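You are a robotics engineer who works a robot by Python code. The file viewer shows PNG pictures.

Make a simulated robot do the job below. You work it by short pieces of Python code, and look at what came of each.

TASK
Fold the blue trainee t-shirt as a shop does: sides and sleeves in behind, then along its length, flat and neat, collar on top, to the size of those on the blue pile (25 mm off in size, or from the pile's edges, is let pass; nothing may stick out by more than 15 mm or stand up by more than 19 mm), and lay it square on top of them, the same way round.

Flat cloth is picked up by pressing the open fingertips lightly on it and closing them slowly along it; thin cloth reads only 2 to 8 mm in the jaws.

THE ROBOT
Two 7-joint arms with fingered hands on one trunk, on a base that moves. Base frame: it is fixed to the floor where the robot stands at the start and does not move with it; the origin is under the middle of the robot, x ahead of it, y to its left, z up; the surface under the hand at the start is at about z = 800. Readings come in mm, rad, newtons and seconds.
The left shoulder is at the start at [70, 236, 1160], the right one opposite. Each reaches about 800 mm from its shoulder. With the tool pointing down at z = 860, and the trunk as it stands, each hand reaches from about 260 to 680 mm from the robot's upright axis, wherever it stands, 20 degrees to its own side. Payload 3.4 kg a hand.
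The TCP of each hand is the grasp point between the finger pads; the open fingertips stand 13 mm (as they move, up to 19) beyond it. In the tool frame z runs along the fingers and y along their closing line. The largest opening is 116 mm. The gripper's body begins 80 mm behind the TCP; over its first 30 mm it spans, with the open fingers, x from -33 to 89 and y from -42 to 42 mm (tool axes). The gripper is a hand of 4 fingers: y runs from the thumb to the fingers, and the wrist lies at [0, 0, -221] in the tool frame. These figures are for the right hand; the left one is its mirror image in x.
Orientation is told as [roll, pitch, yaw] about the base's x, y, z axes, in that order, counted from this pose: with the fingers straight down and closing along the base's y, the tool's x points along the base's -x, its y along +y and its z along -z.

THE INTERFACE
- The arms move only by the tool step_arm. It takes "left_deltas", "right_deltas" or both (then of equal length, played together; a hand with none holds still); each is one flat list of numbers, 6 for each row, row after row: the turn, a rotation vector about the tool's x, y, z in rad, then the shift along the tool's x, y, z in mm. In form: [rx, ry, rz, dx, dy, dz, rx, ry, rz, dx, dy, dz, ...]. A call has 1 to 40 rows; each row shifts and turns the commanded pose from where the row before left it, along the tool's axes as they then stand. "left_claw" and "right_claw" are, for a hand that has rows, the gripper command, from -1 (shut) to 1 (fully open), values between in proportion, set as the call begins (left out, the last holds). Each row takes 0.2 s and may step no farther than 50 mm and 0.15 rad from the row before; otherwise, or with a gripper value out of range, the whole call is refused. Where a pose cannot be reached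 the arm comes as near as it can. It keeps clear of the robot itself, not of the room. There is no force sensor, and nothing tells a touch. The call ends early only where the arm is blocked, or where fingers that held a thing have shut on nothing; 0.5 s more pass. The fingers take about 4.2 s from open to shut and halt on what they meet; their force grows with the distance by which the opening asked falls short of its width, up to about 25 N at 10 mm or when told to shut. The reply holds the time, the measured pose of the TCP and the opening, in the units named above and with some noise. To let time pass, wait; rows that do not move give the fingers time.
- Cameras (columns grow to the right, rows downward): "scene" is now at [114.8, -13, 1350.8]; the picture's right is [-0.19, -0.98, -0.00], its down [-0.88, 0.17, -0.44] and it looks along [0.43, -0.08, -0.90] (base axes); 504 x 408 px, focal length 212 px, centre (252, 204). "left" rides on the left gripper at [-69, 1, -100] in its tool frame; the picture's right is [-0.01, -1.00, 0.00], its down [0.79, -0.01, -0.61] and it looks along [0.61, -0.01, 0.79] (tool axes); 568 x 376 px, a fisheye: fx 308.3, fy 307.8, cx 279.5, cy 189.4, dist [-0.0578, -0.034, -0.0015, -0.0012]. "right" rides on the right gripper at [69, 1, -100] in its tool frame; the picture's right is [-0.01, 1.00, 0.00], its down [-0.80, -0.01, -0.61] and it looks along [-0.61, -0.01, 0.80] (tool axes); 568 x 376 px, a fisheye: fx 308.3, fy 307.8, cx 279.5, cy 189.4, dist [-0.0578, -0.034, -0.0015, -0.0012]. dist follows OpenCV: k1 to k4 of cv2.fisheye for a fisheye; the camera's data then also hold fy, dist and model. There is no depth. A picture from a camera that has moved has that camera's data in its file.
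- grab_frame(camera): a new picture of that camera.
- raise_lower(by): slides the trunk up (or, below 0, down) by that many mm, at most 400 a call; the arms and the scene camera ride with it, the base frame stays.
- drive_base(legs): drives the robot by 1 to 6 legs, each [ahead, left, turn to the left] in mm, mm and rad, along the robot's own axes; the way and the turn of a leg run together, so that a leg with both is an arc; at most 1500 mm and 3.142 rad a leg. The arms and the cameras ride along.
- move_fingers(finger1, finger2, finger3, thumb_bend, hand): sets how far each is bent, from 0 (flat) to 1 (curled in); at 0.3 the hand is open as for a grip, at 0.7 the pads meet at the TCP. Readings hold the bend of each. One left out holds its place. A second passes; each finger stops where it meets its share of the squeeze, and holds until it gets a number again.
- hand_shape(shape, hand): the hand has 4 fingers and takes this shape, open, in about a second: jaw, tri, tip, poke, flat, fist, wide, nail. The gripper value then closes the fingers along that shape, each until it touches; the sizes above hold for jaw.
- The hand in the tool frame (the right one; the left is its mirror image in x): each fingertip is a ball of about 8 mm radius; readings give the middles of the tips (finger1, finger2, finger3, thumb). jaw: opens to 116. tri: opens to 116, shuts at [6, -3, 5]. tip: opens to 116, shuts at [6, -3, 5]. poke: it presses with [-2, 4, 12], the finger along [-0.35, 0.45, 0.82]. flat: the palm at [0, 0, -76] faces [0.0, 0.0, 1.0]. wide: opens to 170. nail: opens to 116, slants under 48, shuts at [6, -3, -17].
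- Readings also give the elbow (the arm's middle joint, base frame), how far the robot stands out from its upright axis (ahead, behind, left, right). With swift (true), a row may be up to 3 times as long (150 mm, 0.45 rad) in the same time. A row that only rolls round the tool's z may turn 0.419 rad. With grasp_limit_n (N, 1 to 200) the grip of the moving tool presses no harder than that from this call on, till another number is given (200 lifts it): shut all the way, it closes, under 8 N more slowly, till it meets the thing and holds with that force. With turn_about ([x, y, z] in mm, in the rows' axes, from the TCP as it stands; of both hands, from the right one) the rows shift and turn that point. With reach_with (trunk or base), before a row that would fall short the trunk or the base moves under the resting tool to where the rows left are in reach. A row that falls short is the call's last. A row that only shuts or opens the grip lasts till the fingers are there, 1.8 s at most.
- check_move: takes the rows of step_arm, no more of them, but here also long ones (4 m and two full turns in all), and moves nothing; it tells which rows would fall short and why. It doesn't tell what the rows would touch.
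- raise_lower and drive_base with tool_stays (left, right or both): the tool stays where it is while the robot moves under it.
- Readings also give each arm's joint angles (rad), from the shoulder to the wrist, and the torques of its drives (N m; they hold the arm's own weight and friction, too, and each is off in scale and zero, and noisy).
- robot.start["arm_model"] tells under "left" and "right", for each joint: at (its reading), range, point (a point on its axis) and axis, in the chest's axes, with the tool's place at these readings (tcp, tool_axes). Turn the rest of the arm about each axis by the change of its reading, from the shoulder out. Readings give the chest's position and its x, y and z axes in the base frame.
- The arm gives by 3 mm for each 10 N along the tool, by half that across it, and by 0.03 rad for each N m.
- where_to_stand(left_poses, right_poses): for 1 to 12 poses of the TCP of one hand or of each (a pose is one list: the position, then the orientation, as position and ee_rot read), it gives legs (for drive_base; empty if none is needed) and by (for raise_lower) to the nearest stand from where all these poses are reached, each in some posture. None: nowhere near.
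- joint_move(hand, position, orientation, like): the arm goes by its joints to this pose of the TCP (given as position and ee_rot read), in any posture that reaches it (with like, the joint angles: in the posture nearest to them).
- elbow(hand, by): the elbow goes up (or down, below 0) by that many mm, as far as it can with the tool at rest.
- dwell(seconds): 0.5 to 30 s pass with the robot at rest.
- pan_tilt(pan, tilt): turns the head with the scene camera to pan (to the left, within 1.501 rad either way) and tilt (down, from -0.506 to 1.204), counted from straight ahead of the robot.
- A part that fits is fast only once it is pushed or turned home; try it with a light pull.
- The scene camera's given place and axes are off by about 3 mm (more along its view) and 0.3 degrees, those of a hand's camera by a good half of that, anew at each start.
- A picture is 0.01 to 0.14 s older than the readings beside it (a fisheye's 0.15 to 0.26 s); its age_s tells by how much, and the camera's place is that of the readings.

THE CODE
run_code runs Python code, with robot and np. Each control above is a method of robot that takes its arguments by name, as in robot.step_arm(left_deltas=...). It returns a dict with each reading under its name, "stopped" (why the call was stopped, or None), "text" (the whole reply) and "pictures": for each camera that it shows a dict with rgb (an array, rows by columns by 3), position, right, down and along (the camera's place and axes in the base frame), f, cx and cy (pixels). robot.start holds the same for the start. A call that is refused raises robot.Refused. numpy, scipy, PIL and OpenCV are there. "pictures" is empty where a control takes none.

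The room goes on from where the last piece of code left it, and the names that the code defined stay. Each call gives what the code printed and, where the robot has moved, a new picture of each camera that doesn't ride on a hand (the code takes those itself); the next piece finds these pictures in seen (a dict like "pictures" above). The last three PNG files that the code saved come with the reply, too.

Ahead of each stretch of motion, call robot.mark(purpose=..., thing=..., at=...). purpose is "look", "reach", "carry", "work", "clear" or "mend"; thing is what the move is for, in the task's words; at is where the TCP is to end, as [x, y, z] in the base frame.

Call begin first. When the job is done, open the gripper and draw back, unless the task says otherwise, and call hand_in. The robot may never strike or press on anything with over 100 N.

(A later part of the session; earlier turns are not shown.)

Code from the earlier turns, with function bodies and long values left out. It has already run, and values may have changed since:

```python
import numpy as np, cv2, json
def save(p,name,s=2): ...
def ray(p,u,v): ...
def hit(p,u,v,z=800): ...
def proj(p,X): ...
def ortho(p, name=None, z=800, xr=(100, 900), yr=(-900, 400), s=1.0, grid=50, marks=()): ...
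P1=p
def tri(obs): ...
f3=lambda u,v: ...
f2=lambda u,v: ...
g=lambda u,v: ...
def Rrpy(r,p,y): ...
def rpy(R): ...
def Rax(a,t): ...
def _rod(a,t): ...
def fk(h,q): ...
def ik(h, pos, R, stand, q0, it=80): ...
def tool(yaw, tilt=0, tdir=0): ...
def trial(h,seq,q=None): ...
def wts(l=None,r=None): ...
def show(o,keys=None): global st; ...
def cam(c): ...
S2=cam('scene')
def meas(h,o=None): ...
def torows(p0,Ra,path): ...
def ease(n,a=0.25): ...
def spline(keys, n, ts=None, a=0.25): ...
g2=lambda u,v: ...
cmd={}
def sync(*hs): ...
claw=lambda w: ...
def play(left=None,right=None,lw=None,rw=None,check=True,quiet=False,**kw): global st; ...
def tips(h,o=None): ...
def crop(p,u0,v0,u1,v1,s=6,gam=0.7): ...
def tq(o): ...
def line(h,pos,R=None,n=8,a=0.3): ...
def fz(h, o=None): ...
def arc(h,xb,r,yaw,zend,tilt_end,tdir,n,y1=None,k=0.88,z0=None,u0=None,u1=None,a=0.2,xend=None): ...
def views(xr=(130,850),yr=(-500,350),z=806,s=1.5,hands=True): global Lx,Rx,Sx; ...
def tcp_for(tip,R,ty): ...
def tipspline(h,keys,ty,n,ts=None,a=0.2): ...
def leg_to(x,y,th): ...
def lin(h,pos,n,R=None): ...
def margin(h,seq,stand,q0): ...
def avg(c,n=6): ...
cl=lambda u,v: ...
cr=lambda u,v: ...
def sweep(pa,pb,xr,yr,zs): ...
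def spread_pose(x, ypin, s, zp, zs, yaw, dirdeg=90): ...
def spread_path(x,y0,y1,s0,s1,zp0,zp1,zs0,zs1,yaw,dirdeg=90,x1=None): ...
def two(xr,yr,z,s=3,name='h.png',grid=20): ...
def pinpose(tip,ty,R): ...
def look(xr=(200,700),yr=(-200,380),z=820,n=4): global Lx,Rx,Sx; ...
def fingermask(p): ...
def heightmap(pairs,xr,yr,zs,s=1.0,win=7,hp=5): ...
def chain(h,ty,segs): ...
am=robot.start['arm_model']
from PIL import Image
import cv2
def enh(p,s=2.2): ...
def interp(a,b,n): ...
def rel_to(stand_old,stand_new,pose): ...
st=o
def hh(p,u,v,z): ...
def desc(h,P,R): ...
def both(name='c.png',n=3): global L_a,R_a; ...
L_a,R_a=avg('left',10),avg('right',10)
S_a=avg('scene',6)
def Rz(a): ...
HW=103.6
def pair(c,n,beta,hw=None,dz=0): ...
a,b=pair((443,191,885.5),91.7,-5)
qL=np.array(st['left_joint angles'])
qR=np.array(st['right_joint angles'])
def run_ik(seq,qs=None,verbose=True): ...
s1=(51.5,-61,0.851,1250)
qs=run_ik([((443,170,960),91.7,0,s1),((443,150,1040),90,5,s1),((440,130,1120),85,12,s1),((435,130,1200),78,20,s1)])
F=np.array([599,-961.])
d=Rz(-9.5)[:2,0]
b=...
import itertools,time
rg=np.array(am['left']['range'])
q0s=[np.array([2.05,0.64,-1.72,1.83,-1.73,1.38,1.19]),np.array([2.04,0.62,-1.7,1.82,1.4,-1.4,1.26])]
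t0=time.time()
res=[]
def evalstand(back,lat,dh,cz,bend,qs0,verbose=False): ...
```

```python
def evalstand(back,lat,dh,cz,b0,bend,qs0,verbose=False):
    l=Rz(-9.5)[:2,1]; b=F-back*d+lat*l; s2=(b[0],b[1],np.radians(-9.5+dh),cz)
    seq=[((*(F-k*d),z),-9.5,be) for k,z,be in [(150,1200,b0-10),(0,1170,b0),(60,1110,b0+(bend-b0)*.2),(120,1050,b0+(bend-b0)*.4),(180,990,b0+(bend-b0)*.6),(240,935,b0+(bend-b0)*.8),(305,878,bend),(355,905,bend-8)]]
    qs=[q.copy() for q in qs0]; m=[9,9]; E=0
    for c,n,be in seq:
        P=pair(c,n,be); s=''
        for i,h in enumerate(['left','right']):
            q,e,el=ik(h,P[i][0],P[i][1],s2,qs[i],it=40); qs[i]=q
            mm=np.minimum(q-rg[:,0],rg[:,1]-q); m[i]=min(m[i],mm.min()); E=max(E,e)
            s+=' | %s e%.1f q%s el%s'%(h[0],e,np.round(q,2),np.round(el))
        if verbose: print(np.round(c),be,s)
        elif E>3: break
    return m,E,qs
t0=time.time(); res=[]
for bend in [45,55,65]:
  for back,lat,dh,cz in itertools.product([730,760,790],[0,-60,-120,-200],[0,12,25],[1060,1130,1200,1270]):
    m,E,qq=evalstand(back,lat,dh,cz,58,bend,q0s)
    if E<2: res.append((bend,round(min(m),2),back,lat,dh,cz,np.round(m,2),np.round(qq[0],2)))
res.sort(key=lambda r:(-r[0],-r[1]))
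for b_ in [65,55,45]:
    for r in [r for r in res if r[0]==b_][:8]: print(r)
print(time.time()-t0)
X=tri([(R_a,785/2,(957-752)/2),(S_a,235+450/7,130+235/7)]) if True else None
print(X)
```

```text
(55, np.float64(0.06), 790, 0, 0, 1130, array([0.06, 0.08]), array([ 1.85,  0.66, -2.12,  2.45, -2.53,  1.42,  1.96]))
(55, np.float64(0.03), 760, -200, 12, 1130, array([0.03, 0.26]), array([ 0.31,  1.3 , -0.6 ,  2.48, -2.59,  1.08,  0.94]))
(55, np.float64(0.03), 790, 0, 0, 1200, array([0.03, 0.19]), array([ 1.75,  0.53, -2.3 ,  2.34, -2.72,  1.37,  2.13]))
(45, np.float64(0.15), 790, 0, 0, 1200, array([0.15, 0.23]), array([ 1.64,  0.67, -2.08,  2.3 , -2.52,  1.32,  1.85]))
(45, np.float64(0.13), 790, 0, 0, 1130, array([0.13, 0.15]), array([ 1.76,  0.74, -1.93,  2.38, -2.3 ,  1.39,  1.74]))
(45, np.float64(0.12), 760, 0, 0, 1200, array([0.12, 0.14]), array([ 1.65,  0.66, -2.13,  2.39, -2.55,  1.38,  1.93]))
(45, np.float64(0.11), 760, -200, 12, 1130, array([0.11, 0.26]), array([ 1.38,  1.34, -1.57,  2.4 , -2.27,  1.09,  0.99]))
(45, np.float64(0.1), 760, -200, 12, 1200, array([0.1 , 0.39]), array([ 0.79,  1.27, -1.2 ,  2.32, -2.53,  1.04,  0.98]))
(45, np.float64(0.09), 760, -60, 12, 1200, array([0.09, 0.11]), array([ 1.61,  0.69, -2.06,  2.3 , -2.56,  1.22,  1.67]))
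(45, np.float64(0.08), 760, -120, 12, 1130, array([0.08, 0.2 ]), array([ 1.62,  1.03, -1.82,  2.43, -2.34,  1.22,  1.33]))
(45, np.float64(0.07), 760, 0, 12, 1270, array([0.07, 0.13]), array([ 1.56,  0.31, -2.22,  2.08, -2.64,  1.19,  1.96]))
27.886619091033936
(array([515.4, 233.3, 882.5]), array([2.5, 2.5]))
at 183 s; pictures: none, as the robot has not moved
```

```python
def eval2(back,lat,dh,cz,bend,verbose=False):
    l=Rz(-9.5)[:2,1]; b=F-back*d+lat*l; s2=(b[0],b[1],np.radians(-9.5+dh),cz)
    seq=[((*(F-k*d),z),-9.5,be) for k,z,be in [(230,990,45),(255,950,45+(bend-45)*.33),(280,915,45+(bend-45)*.66),(305,882,bend),(365,900,bend-5)]]
    qs=[np.array([1.95,0.5,-1.8,1.6,-2.0,1.2,1.2]),np.array([1.9,0.5,-1.65,1.6,1.1,-1.3,1.2])]; m=[9,9]; E=0
    for c,n,be in seq:
        P=pair(c,n,be); s=''
        for i,h in enumerate(['left','right']):
            q,e,el=ik(h,P[i][0],P[i][1],s2,qs[i],it=40); qs[i]=q
            mm=np.minimum(q-rg[:,0],rg[:,1]-q); m[i]=min(m[i],mm.min()); E=max(E,e)
            s+=' | %s e%.1f q%s el%s'%(h[0],e,np.round(q,2),np.round(el))
        if verbose: print(np.round(c),be,s)
        elif E>3: break
    return m,E,qs
res=[]
for bend in [60,70,80]:
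  for back,lat,dh,cz in itertools.product([860,920,980],[0,-80],[0,15],[950,1020,1090,1160,1230]):
    m,E,qq=eval2(back,lat,dh,cz,bend)
    if E<2: res.append((bend,round(float(min(m)),2),back,lat,dh,cz,np.round(m,2),np.round(qq[0],2)))
res.sort(key=lambda r:(-r[0],-r[1]))
for b_ in [80,70,60]:
    for r in [r for r in res if r[0]==b_][:10]: print(r)
```

```text
(80, 0.06, 920, 0, 0, 950, array([0.06, 0.27]), array([ 2.24,  0.61, -2.19,  2.26, -2.65,  1.3 ,  1.96]))
(80, 0.05, 860, 0, 0, 950, array([0.05, 0.06]), array([ 2.32,  0.62, -2.18,  2.46, -2.59,  1.44,  2.04]))
(80, 0.05, 980, 0, 0, 950, array([0.05, 0.4 ]), array([ 2.17,  0.56, -2.19,  2.02, -2.66,  1.15,  1.9 ]))
(80, 0.03, 920, 0, 15, 1020, array([0.03, 0.05]), array([ 2.17,  0.08, -2.31,  1.97, -2.74,  1.13,  2.28]))
(70, 0.29, 980, 0, 0, 950, array([0.29, 0.4 ]), array([ 2.08,  0.63, -1.99,  1.96, -2.42,  1.14,  1.61]))
(70, 0.27, 920, 0, 0, 950, array([0.27, 0.33]), array([ 2.14,  0.69, -1.99,  2.2 , -2.41,  1.28,  1.7 ]))
(70, 0.24, 920, -80, 15, 950, array([0.24, 0.25]), array([ 2.05,  0.61, -1.93,  2.03, -2.44,  1.01,  1.54]))
(70, 0.18, 920, -80, 0, 950, array([0.18, 0.45]), array([ 2.04,  1.04, -1.91,  2.29, -2.48,  1.19,  1.46]))
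(70, 0.13, 980, 0, 0, 1020, array([0.13, 0.56]), array([ 2.  ,  0.57, -2.13,  1.97, -2.6 ,  1.12,  1.81]))
(70, 0.11, 860, 0, 0, 950, array([0.11, 0.12]), array([ 2.21,  0.73, -1.97,  2.41, -2.37,  1.41,  1.79]))
(70, 0.11, 920, 0, 0, 1020, array([0.11, 0.32]), array([ 2.07,  0.62, -2.15,  2.2 , -2.61,  1.26,  1.9 ]))
(70, 0.1, 860, 0, 0, 1020, array([0.1 , 0.11]), array([ 2.13,  0.63, -2.17,  2.42, -2.59,  1.4 ,  2.  ]))
(70, 0.08, 860, -80, 15, 950, array([0.21, 0.08]), array([ 2.1 ,  0.72, -1.92,  2.27, -2.45,  1.13,  1.6 ]))
(70, 0.07, 920, 0, 15, 950, array([0.1 , 0.07]), array([ 2.14,  0.31, -1.97,  1.93, -2.36,  1.07,  1.72]))
(60, 0.42, 920, 0, 0, 950, array([0.42, 0.43]), array([ 2.06,  0.71, -1.83,  2.1 , -2.18,  1.3 ,  1.49]))
(60, 0.4, 980, 0, 0, 950, array([0.43, 0.4 ]), array([ 2.01,  0.63, -1.83,  1.85, -2.18,  1.19,  1.37]))
(60, 0.39, 980, 0, 0, 1020, array([0.39, 0.57]), array([ 1.92,  0.61, -1.95,  1.89, -2.35,  1.12,  1.53]))
(60, 0.34, 920, 0, 0, 1020, array([0.34, 0.39]), array([ 1.97,  0.69, -1.96,  2.13, -2.37,  1.25,  1.64]))
(60, 0.33, 920, -80, 0, 950, array([0.33, 0.45]), array([ 1.99,  1.01, -1.76,  2.19, -2.2 ,  1.24,  1.28]))
(60, 0.33, 920, -80, 15, 950, array([0.4 , 0.33]), array([ 1.99,  0.59, -1.78,  1.92, -2.15,  1.07,  1.27]))
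(60, 0.29, 920, -80, 15, 1020, array([0.37, 0.29]), array([ 1.9 ,  0.58, -1.9 ,  1.96, -2.35,  1.01,  1.43]))
(60, 0.28, 920, -80, 0, 1020, array([0.28, 0.54]), array([ 1.89,  1.02, -1.88,  2.23, -2.43,  1.17,  1.42]))
(60, 0.24, 980, 0, 0, 1090, array([0.24, 0.63]), array([ 1.83,  0.57, -2.07,  1.86, -2.52,  1.07,  1.69]))
(60, 0.2, 860, 0, 0, 950, array([0.2 , 0.21]), array([ 2.14,  0.76, -1.82,  2.31, -2.14,  1.4 ,  1.61]))
at 183 s; pictures: none, as the robot has not moved
```

```python
def mk(p,name):
    im=cv2.resize(p['rgb'].astype(np.uint8),None,fx=2,fy=2,interpolation=cv2.INTER_CUBIC)
    for x in [-200,0,200]:
        for y in [-500,-800,-1100,-1400]:
            X=np.array([x,y,0.]); 
            if (X-p['position'])@p['along']>0:
                u,v=proj(p,X); cv2.circle(im,(int(2*u),int(2*v)),4,(255,0,0),-1); cv2.putText(im,'%d,%d'%(x,y),(int(2*u)+4,int(2*v)),0,0.4,(255,0,0),1)
    Image.fromarray(im).save(name)
mk(P1,'a.png'); mk(S2,'b.png'); mk(robot.start['pictures']['right'],'d.png') if 'right' in robot.start['pictures'] else None
```

```text
at 183 s; pictures: a.png, b.png, d.png
```

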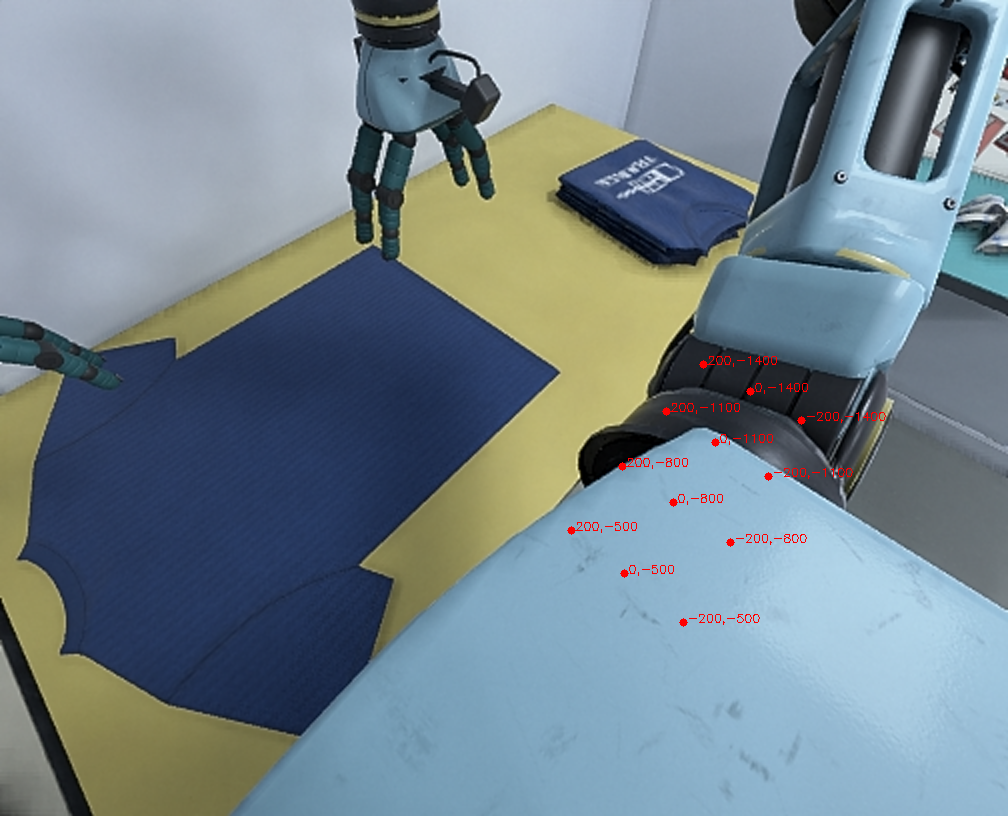

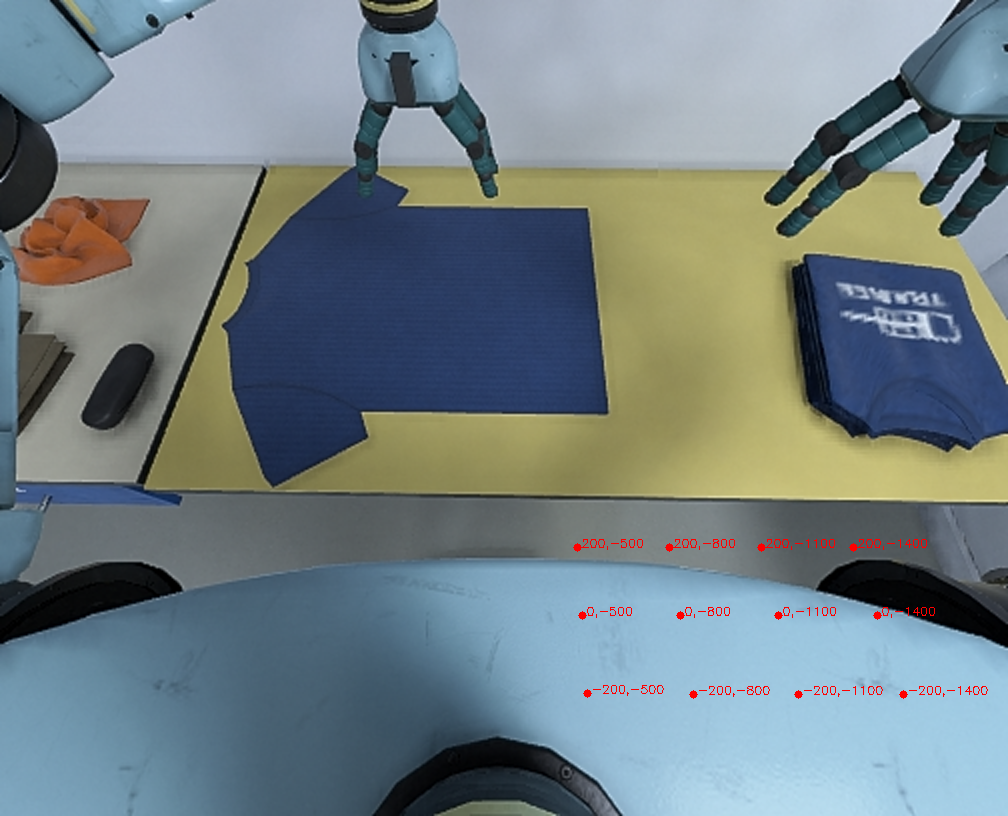

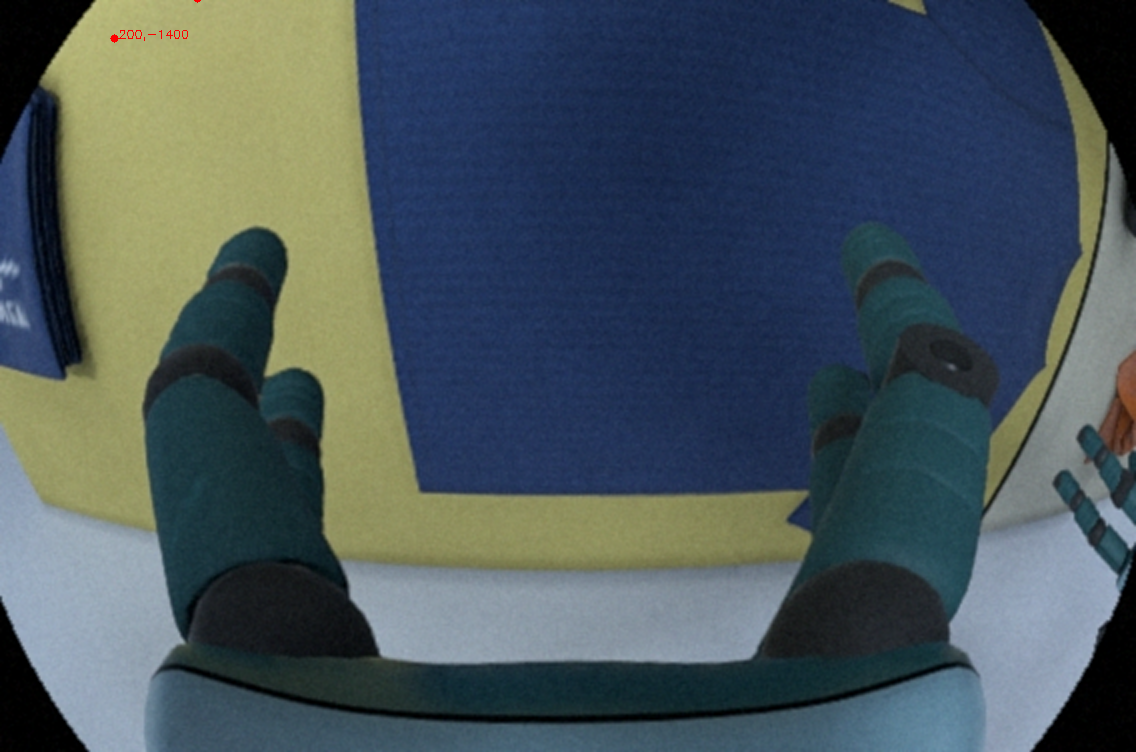

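```python
for z in [720,800,900]: print(z,np.round(hit(P1,470,138,z)),np.round(hit(P1,503,150,z)))
print('skirting',np.round(hit(P1,446,203,0)),np.round(hit(P1,503,225,0)),np.round(hit(S2,465,258,0)),np.round(hit(S2,483,283,0)))
def pairpath(keys,n,ts=None,a=0.25):
    Ls=[cmd['left']]+[pair(*k)[0] for k in keys]; Rs=[cmd['right']]+[pair(*k)[1] for k in keys]
    return spline(Ls,n,ts,a),spline(Rs,n,ts,a)
robot.mark(purpose='carry',thing='folded blue t-shirt',at=[435,130,1200])
Lp,Rp=pairpath([((443,172,960),91.7,0),((443,150,1040),91,5),((441,133,1120),88,12),((435,128,1200),80,20)],18,ts=[0,.25,.5,.75,1])
print([round(float(np.linalg.norm(a[0]-b[0])),1) for a,b in zip(Lp,Rp)])
o=play(Lp,Rp); show(o)
both('a.png',3); S_a=avg('scene',3); save(S_a,'s.png')
```

```text
720 [ -132. -1269.   720.] [ -256. -1278.   720.]
800 [ -103. -1117.   800.] [ -212. -1125.   800.]
900 [ -66. -927.  900.] [-156. -933.  900.]
skirting [ -435. -1695.     0.] [ -797. -1763.     0.] [  301. -1692.     0.] [  143. -1739.     0.]
[208.0, 207.9, 207.7, 207.4, 207.2, 207.2, 207.2, 207.2, 207.2, 207.2, 207.2, 207.2, 207.2, 207.0, 206.9, 207.0, 207.1, 207.2]
t 188.8 stopped None base [51.5, -61.0, 0.851] chest [55.4, -61.7, 1250.1]
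  left [332.7, 145.4, 1200.0] [-0.353, -0.009, 2.941] w 0.9 q [2.18, -0.05, -1.53, 1.66, -1.24, 1.74, 2.22] el [100.0, 285.0, 1407.0]
  right [536.5, 109.5, 1200.7] [0.349, 0.007, -0.202] w 15.2 q [1.83, 1.22, -1.33, 2.03, 1.76, -1.62, 0.34] el [536.0, -245.0, 1288.0]
t 188.8 stopped None base [51.5, -61.0, 0.851] chest [55.4, -61.7, 1250.1]
  left [332.7, 145.4, 1200.0] [-0.353, -0.009, 2.941] w 0.9 q [2.18, -0.05, -1.53, 1.66, -1.24, 1.74, 2.22] el [100.0, 285.0, 1407.0]
  right [536.5, 109.5, 1200.7] [0.349, 0.007, -0.202] w 15.2 q [1.83, 1.22, -1.33, 2.03, 1.76, -1.62, 0.34] el [536.0, -245.0, 1288.0]
at 190 s; pictures: scene, a.png, s.png
```

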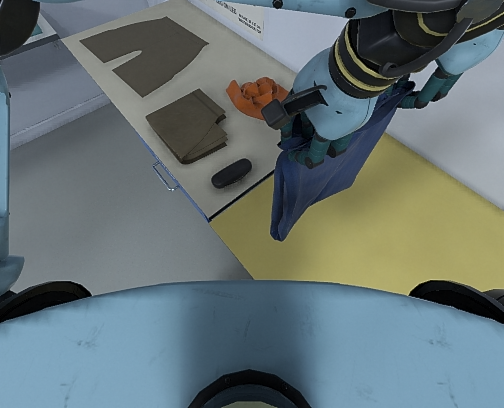

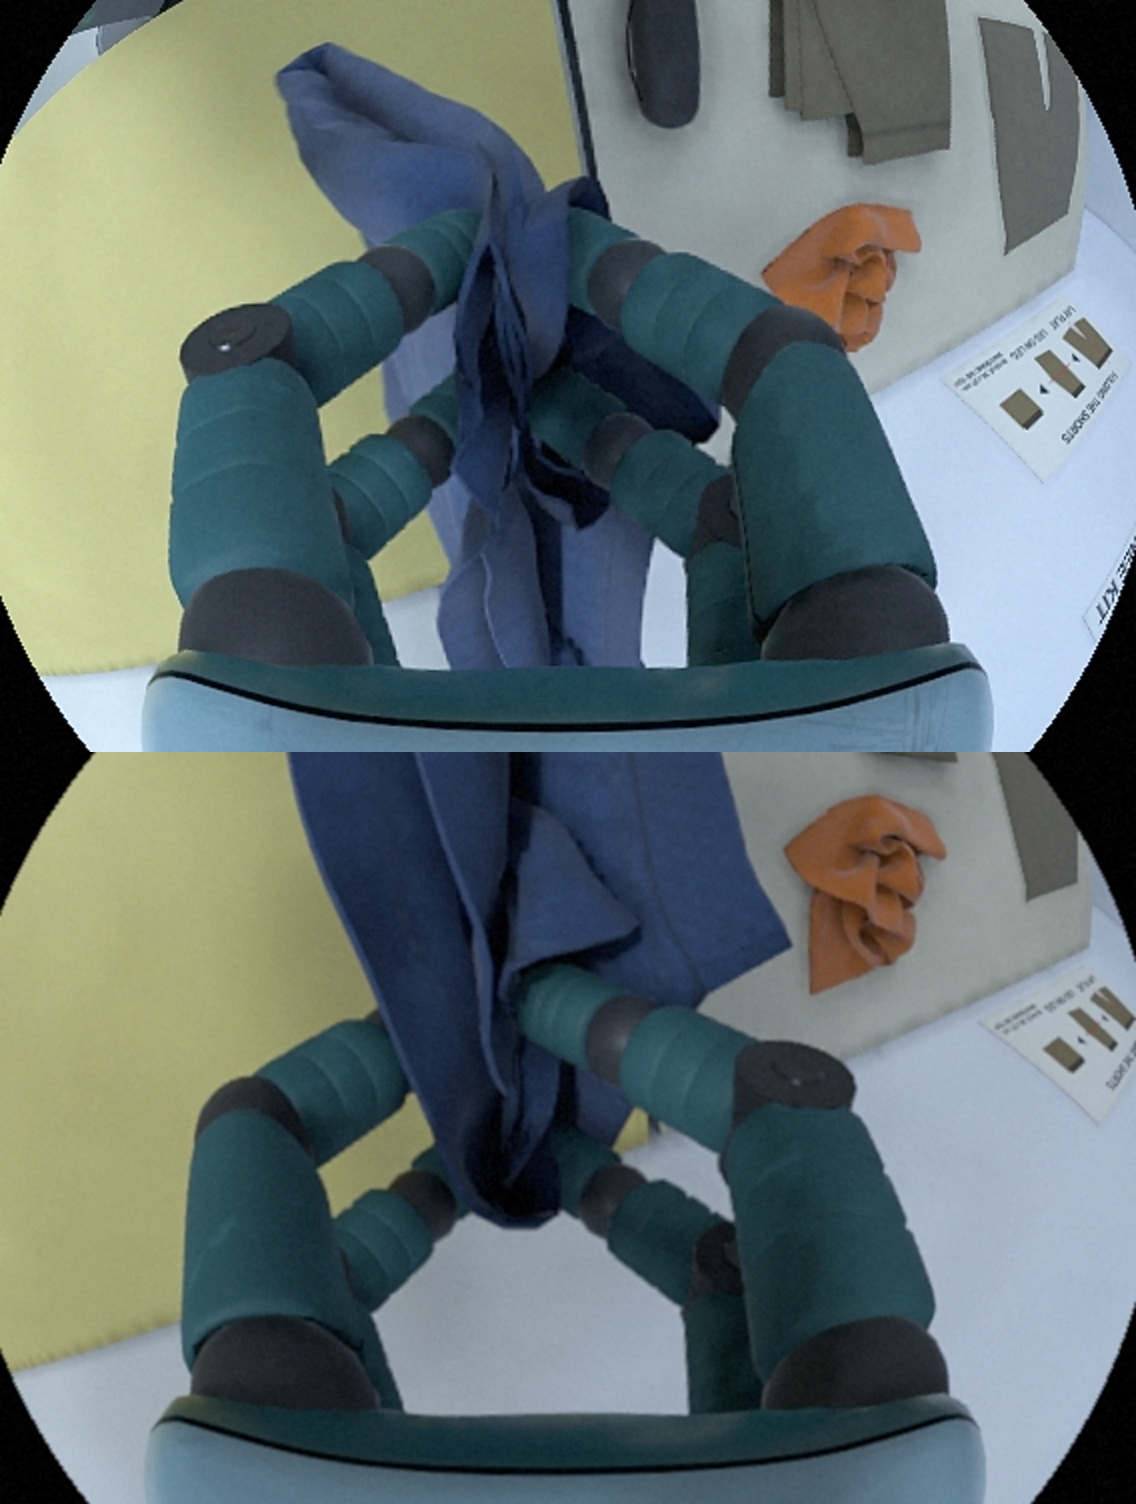

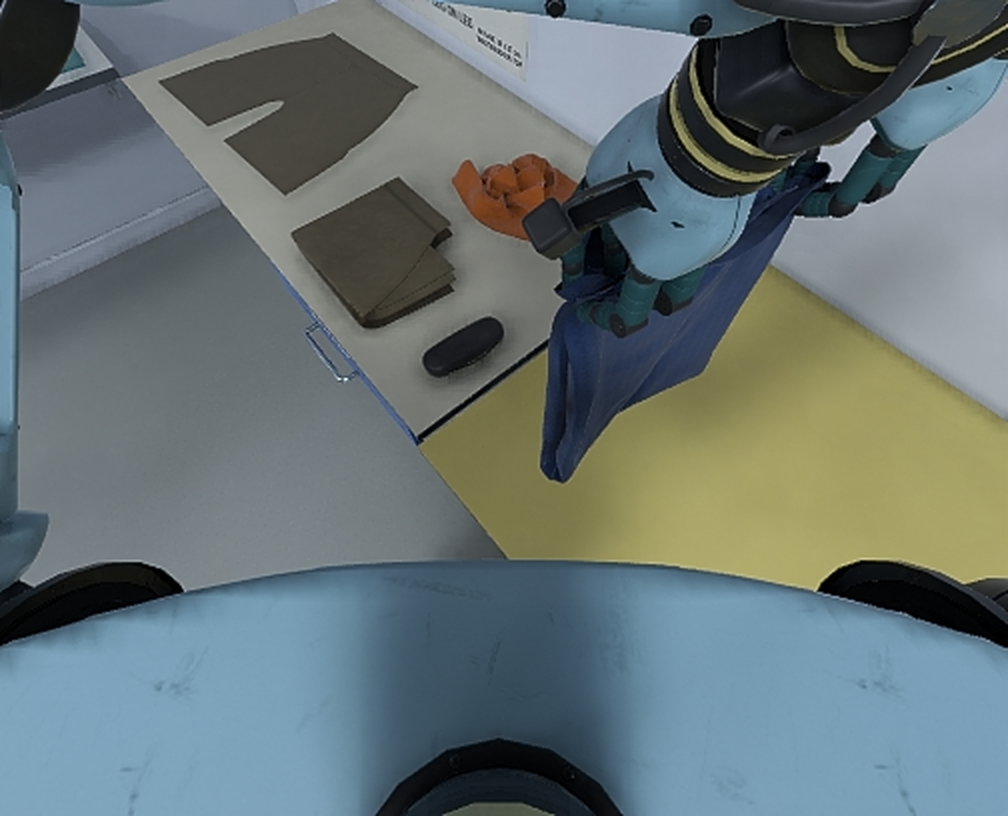

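```python
L_h,R_h,S_h=avg('left',6),avg('right',6),avg('scene',6)
Image.fromarray(crop(S_h,255,60,435,255,6,0.6)).save('a.png')
Image.fromarray(crop(L_h,120,0,320,300,4,0.7)).save('b.png')
print(tri([(S_h,556/2,482/2),(L_h,300/2,55/2)]))
print(tri([(S_h,703/2,374/2),(L_h,386/2,420/2)]))
print(tri([(S_h,617/2,413/2),(L_h,360/2,232/2)]))
print(np.round(tips('left')),np.round(tips('right')))
```

```text
(array([279.6,  93.2, 898.8]), array([2.3, 2.3]))
(array([539.9,  61.8, 931.7]), array([6.4, 6.4]))
(array([396. ,  98.6, 938.7]), array([1.6, 1.6]))
[[ 311.  134. 1190.]
 [ 348.  125. 1190.]
 [ 352.  143. 1197.]
 [ 314.  150. 1196.]] [[ 517.  112. 1198.]
 [ 554.  104. 1197.]
 [ 552.   89. 1191.]
 [ 515.   97. 1192.]]
at 190 s; pictures: a.png, b.png
```

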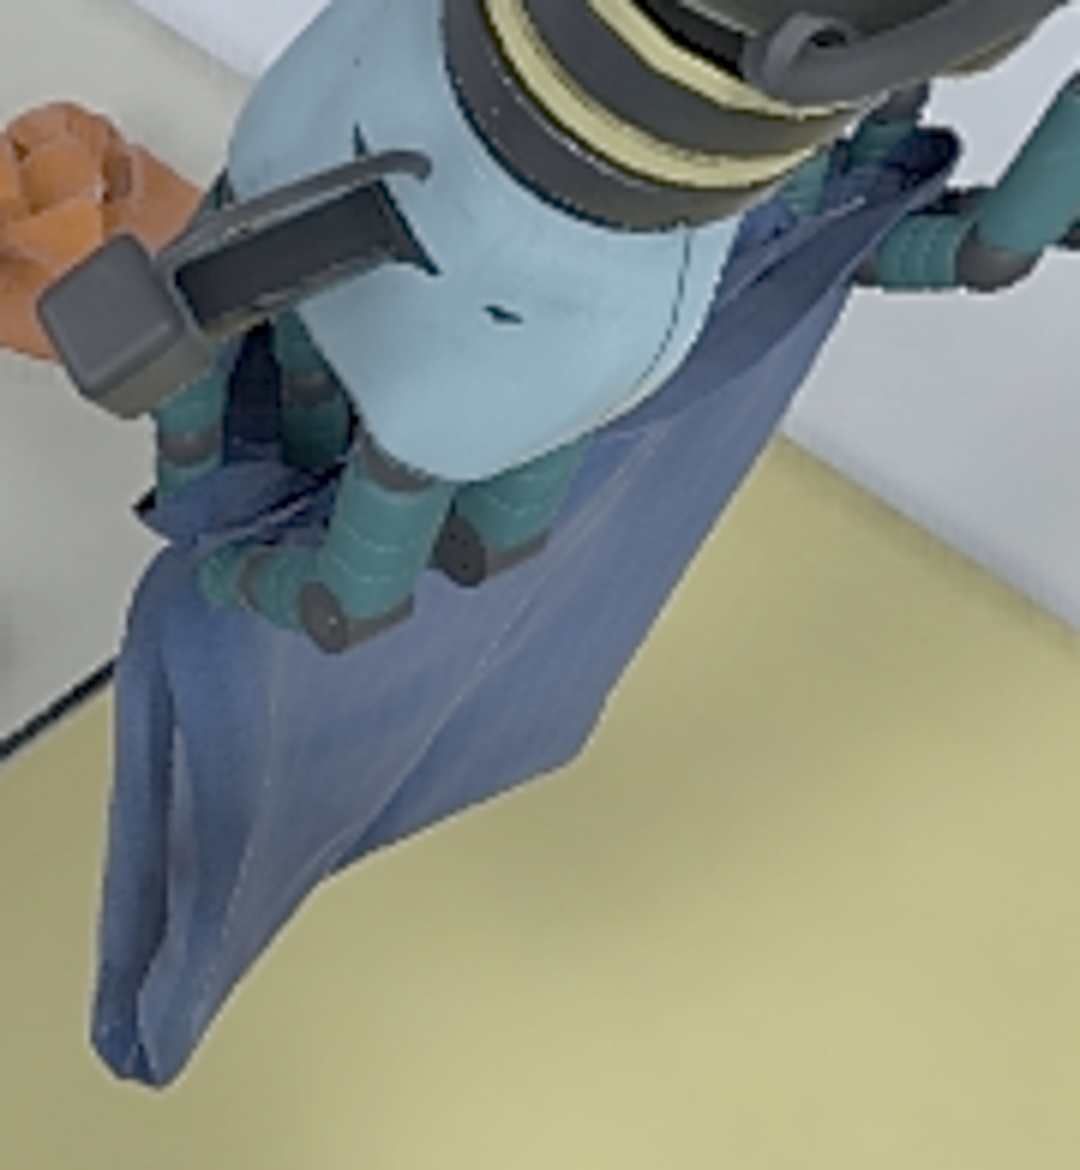

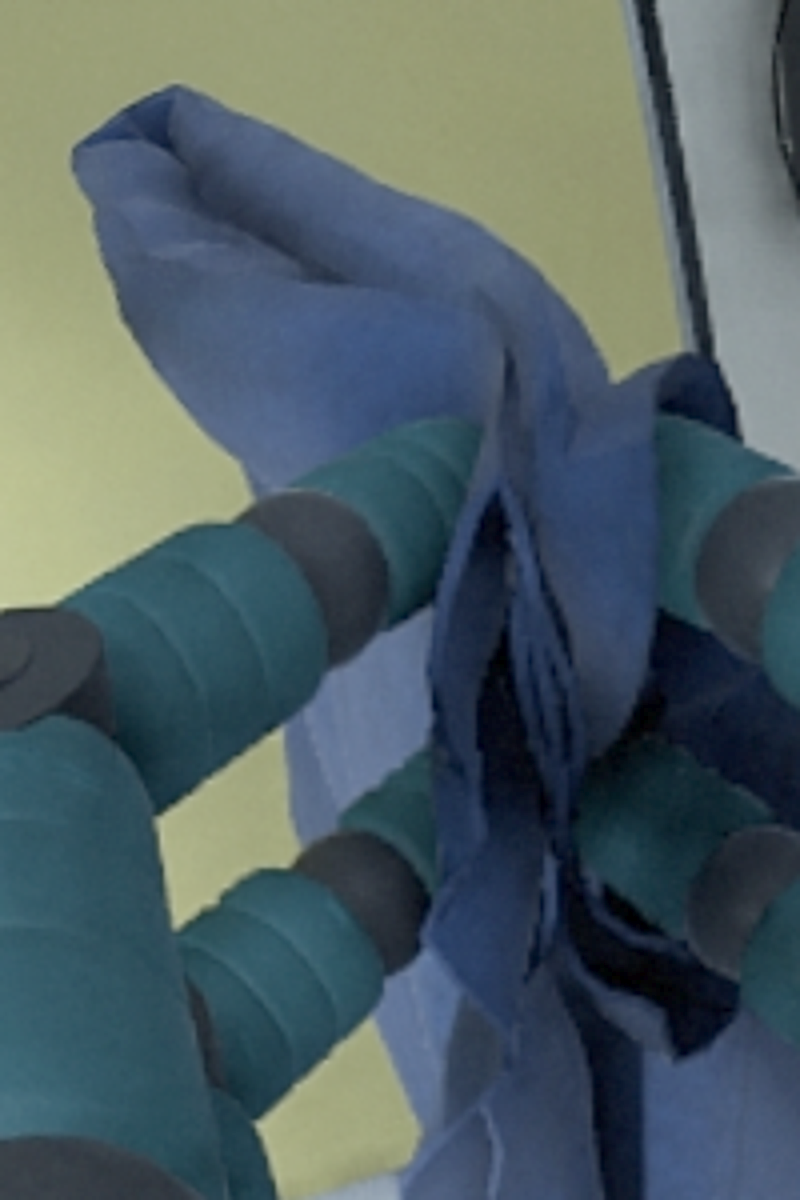

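```python
robot.mark(purpose='carry',thing='folded blue t-shirt',at=[250,-720,1200])
leg=leg_to(-130,-520,-0.166); print(leg)
o=robot.drive_base(legs=[list(map(float,leg))] if np.ndim(leg)==1 else leg); st=o; show(o); sync('left','right')
robot.mark(purpose='look',thing='floor in front of the blue pile',at=[250,-720,1200])
o=robot.pan_tilt(pan=-0.9,tilt=1.0); st=o
S_b=avg('scene',3); mk(S_b,'s.png'); both('a.png',2)
```

```text
[-339.55525824555923, -387.8861807982051, -1.017]
t 193.9 stopped None base [-133.7, -525.8, -0.178] chest [-128.4, -528.3, 1250.1]
  left [192.3, -657.1, 1200.3] [-0.354, -0.009, 1.918] w 0.7 q [2.18, -0.05, -1.53, 1.67, -1.24, 1.74, 2.22] el [192.0, -385.0, 1407.0]
  right [267.8, -850.4, 1200.6] [0.353, 0.009, -1.227] w 15.2 q [1.83, 1.22, -1.33, 2.03, 1.76, -1.62, 0.34] el [-34.0, -1033.0, 1287.0]
at 201 s; pictures: scene, s.png, a.png
```

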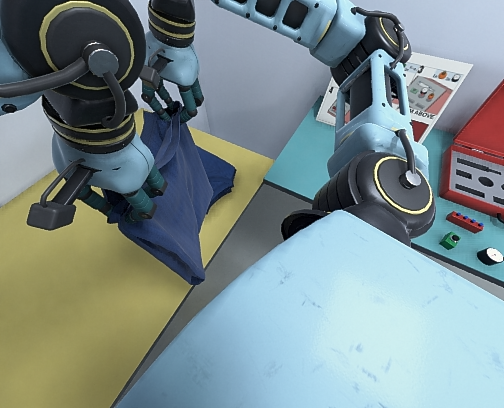

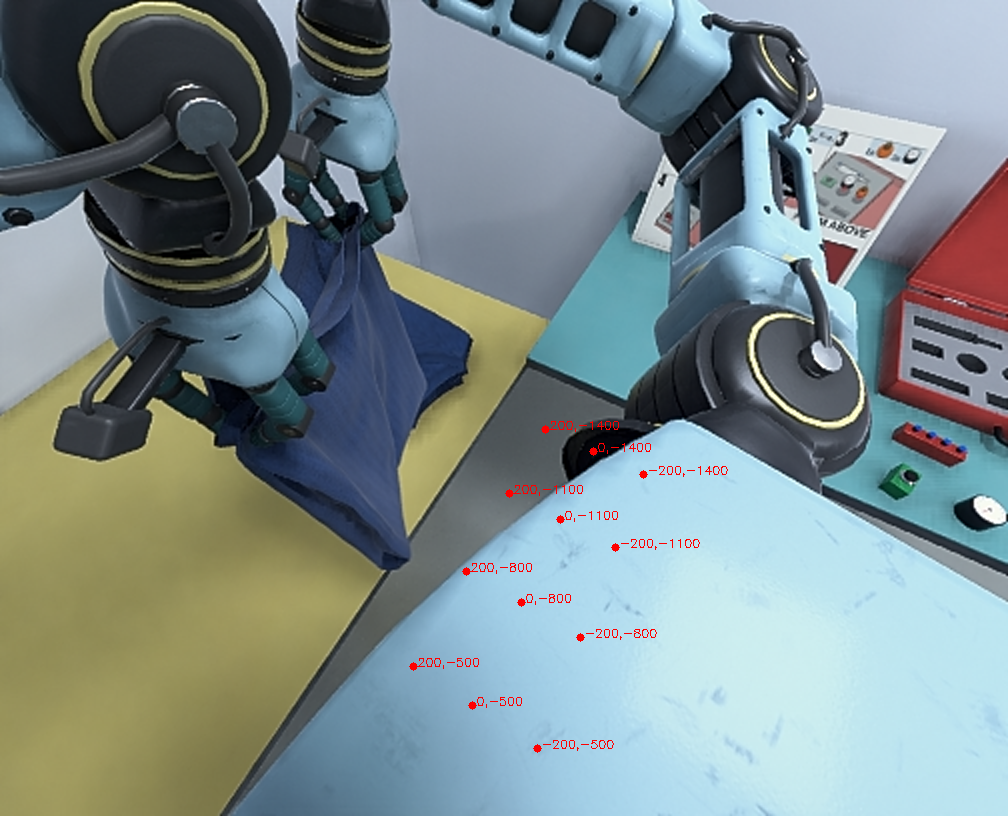

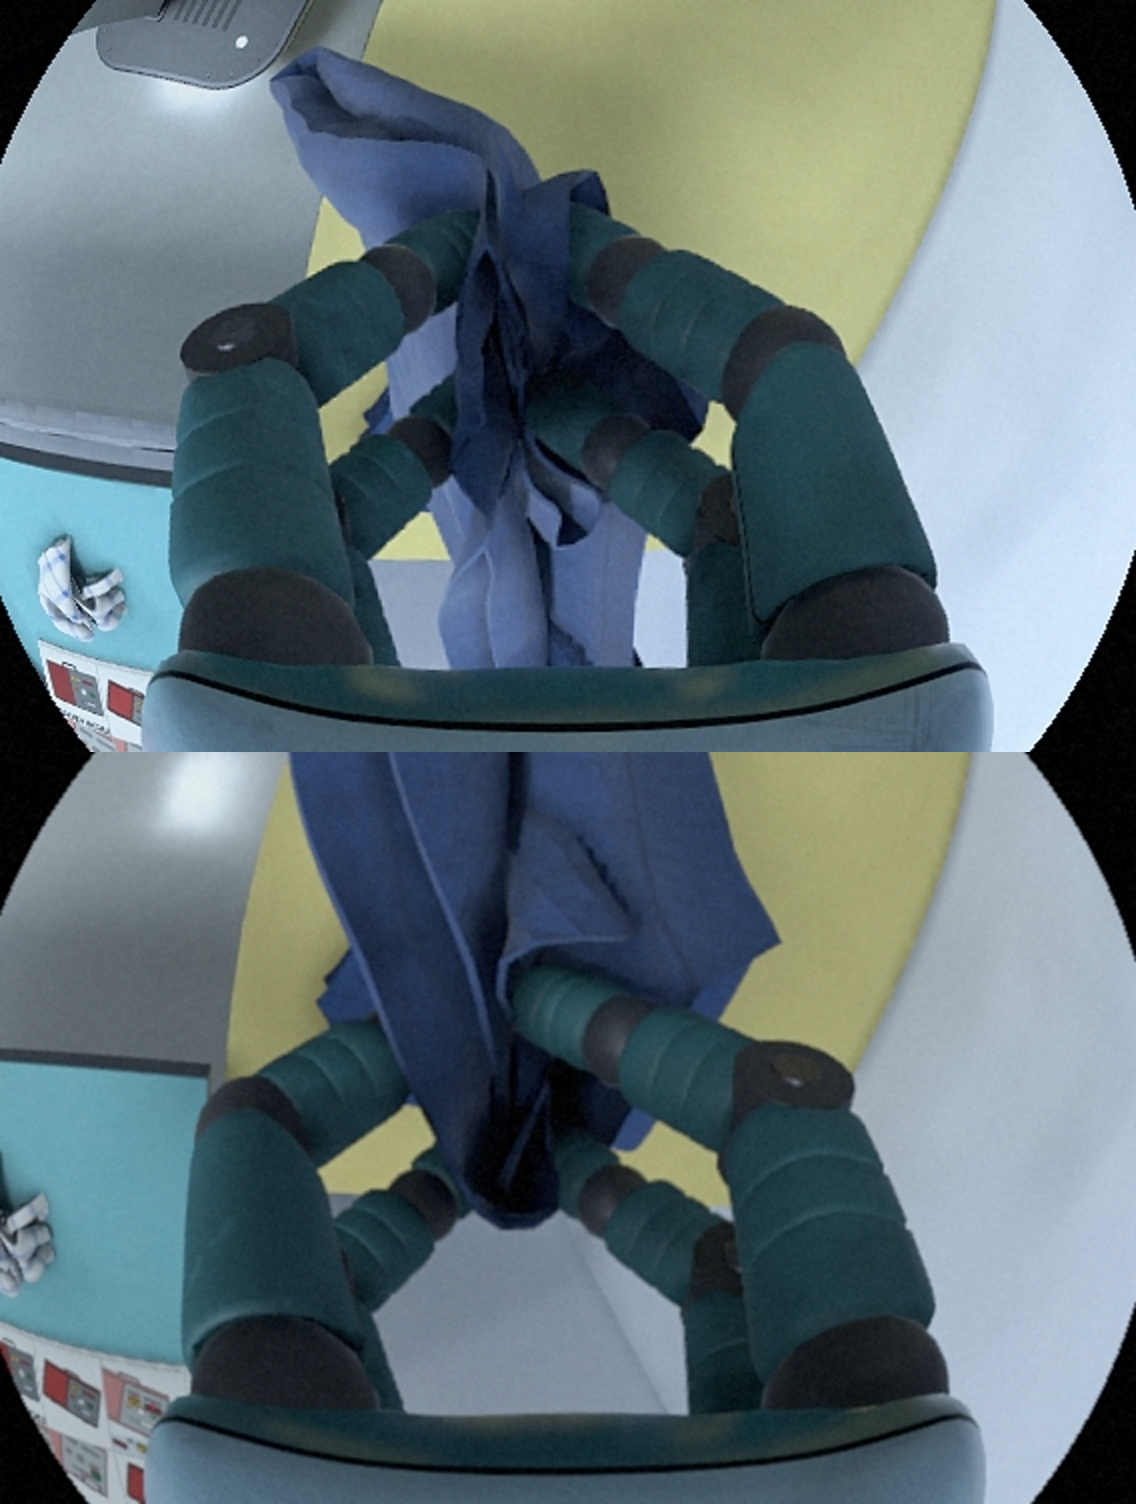

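```python
print('turq corner',tri([(S_b,527/2,360/2),(R_a,209/2,(1078-752)/2)]))
for z in [760,780,800]:
    print(z,'edge',np.round(hit(S_b,527/2,360/2,z)),np.round(hit(S_b,1005/2,562/2,z)),'poster base',np.round(hit(S_b,632/2,240/2,z)),np.round(hit(S_b,835/2,290/2,z)),'case',np.round(hit(S_b,880/2,393/2,z)),'cloth',np.round(hit(L_a,70/2,535/2,z)))
for z in [1000,1050,1100]: print('poster top',z,np.round(hit(S_b,946/2,129/2,z)))
b=np.array(st['robot x, y, heading'])
for z in [100,250]:
    print(z,[np.round(Rz(-np.degrees(b[2]))@(hit(L_a,u/2,v/2,z)-[b[0],b[1],0])) for u,v in [(100,50),(160,82),(230,88),(290,50),(318,5)]])
```

```text
turq corner (array([  152.9, -1058.9,   834. ]), array([2.1, 2.1]))
760 edge [  177. -1112.   760.] [ -663. -1106.   760.] poster base [  116. -1595.   760.] [ -365. -1643.   760.] case [ -474. -1368.   760.] cloth [ -173. -1267.   760.]
780 edge [  171. -1097.   780.] [ -645. -1091.   780.] poster base [  112. -1566.   780.] [ -355. -1613.   780.] case [ -461. -1346.   780.] cloth [ -161. -1242.   780.]
800 edge [  164. -1082.   800.] [ -627. -1076.   800.] poster base [  107. -1537.   800.] [ -346. -1582.   800.] case [ -449. -1324.   800.] cloth [ -150. -1217.   800.]
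poster top 1000 [ -413. -1938.  1000.]
poster top 1050 [ -372. -1788.  1050.]
poster top 1100 [ -331. -1639.  1100.]
100 [array([-223., -206.,  100.]), array([ -19., -252.,  100.]), array([ 145., -230.,  100.]), array([ 231., -126.,  100.]), array([240., -24., 100.])]
250 [array([-160., -184.,  250.]), array([  19., -224.,  250.]), array([ 162., -205.,  250.]), array([ 237., -114.,  250.]), array([245., -25., 250.])]
at 201 s; pictures: none, as the robot has not moved
```

```python
robot.mark(purpose='carry',thing='folded blue t-shirt',at=[190,-1050,1200])
o=robot.pan_tilt(pan=0.0,tilt=0.9); st=o
b=F-780*d
leg=leg_to(b[0],b[1],np.radians(-9.5)); print(b,leg)
o=robot.drive_base(legs=[list(map(float,leg))]); st=o; show(o); sync('left','right')
S_c=avg('scene',4); save(S_c,'s.png'); ortho(S_c,'o.png',848,(150,700),(-1200,-700),2,50); both('a.png',2)
```

```text
[-170.3027692  -832.26286743] [16.45819449679437, -308.19190343075957, 0.012193721060538676]
t 205.9 stopped None base [-166.6, -830.7, -0.164] chest [-162.8, -835.1, 1250.1]
  left [160.5, -957.5, 1200.2] [-0.352, -0.007, 1.937] w 0.7 q [2.18, -0.04, -1.53, 1.67, -1.24, 1.74, 2.22] el [154.0, -687.0, 1407.0]
  right [239.6, -1149.2, 1200.7] [0.351, 0.007, -1.208] w 15.2 q [1.83, 1.22, -1.33, 2.03, 1.76, -1.62, 0.34] el [-60.0, -1340.0, 1288.0]
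at 207 s; pictures: scene, s.png, o.png, a.png
```

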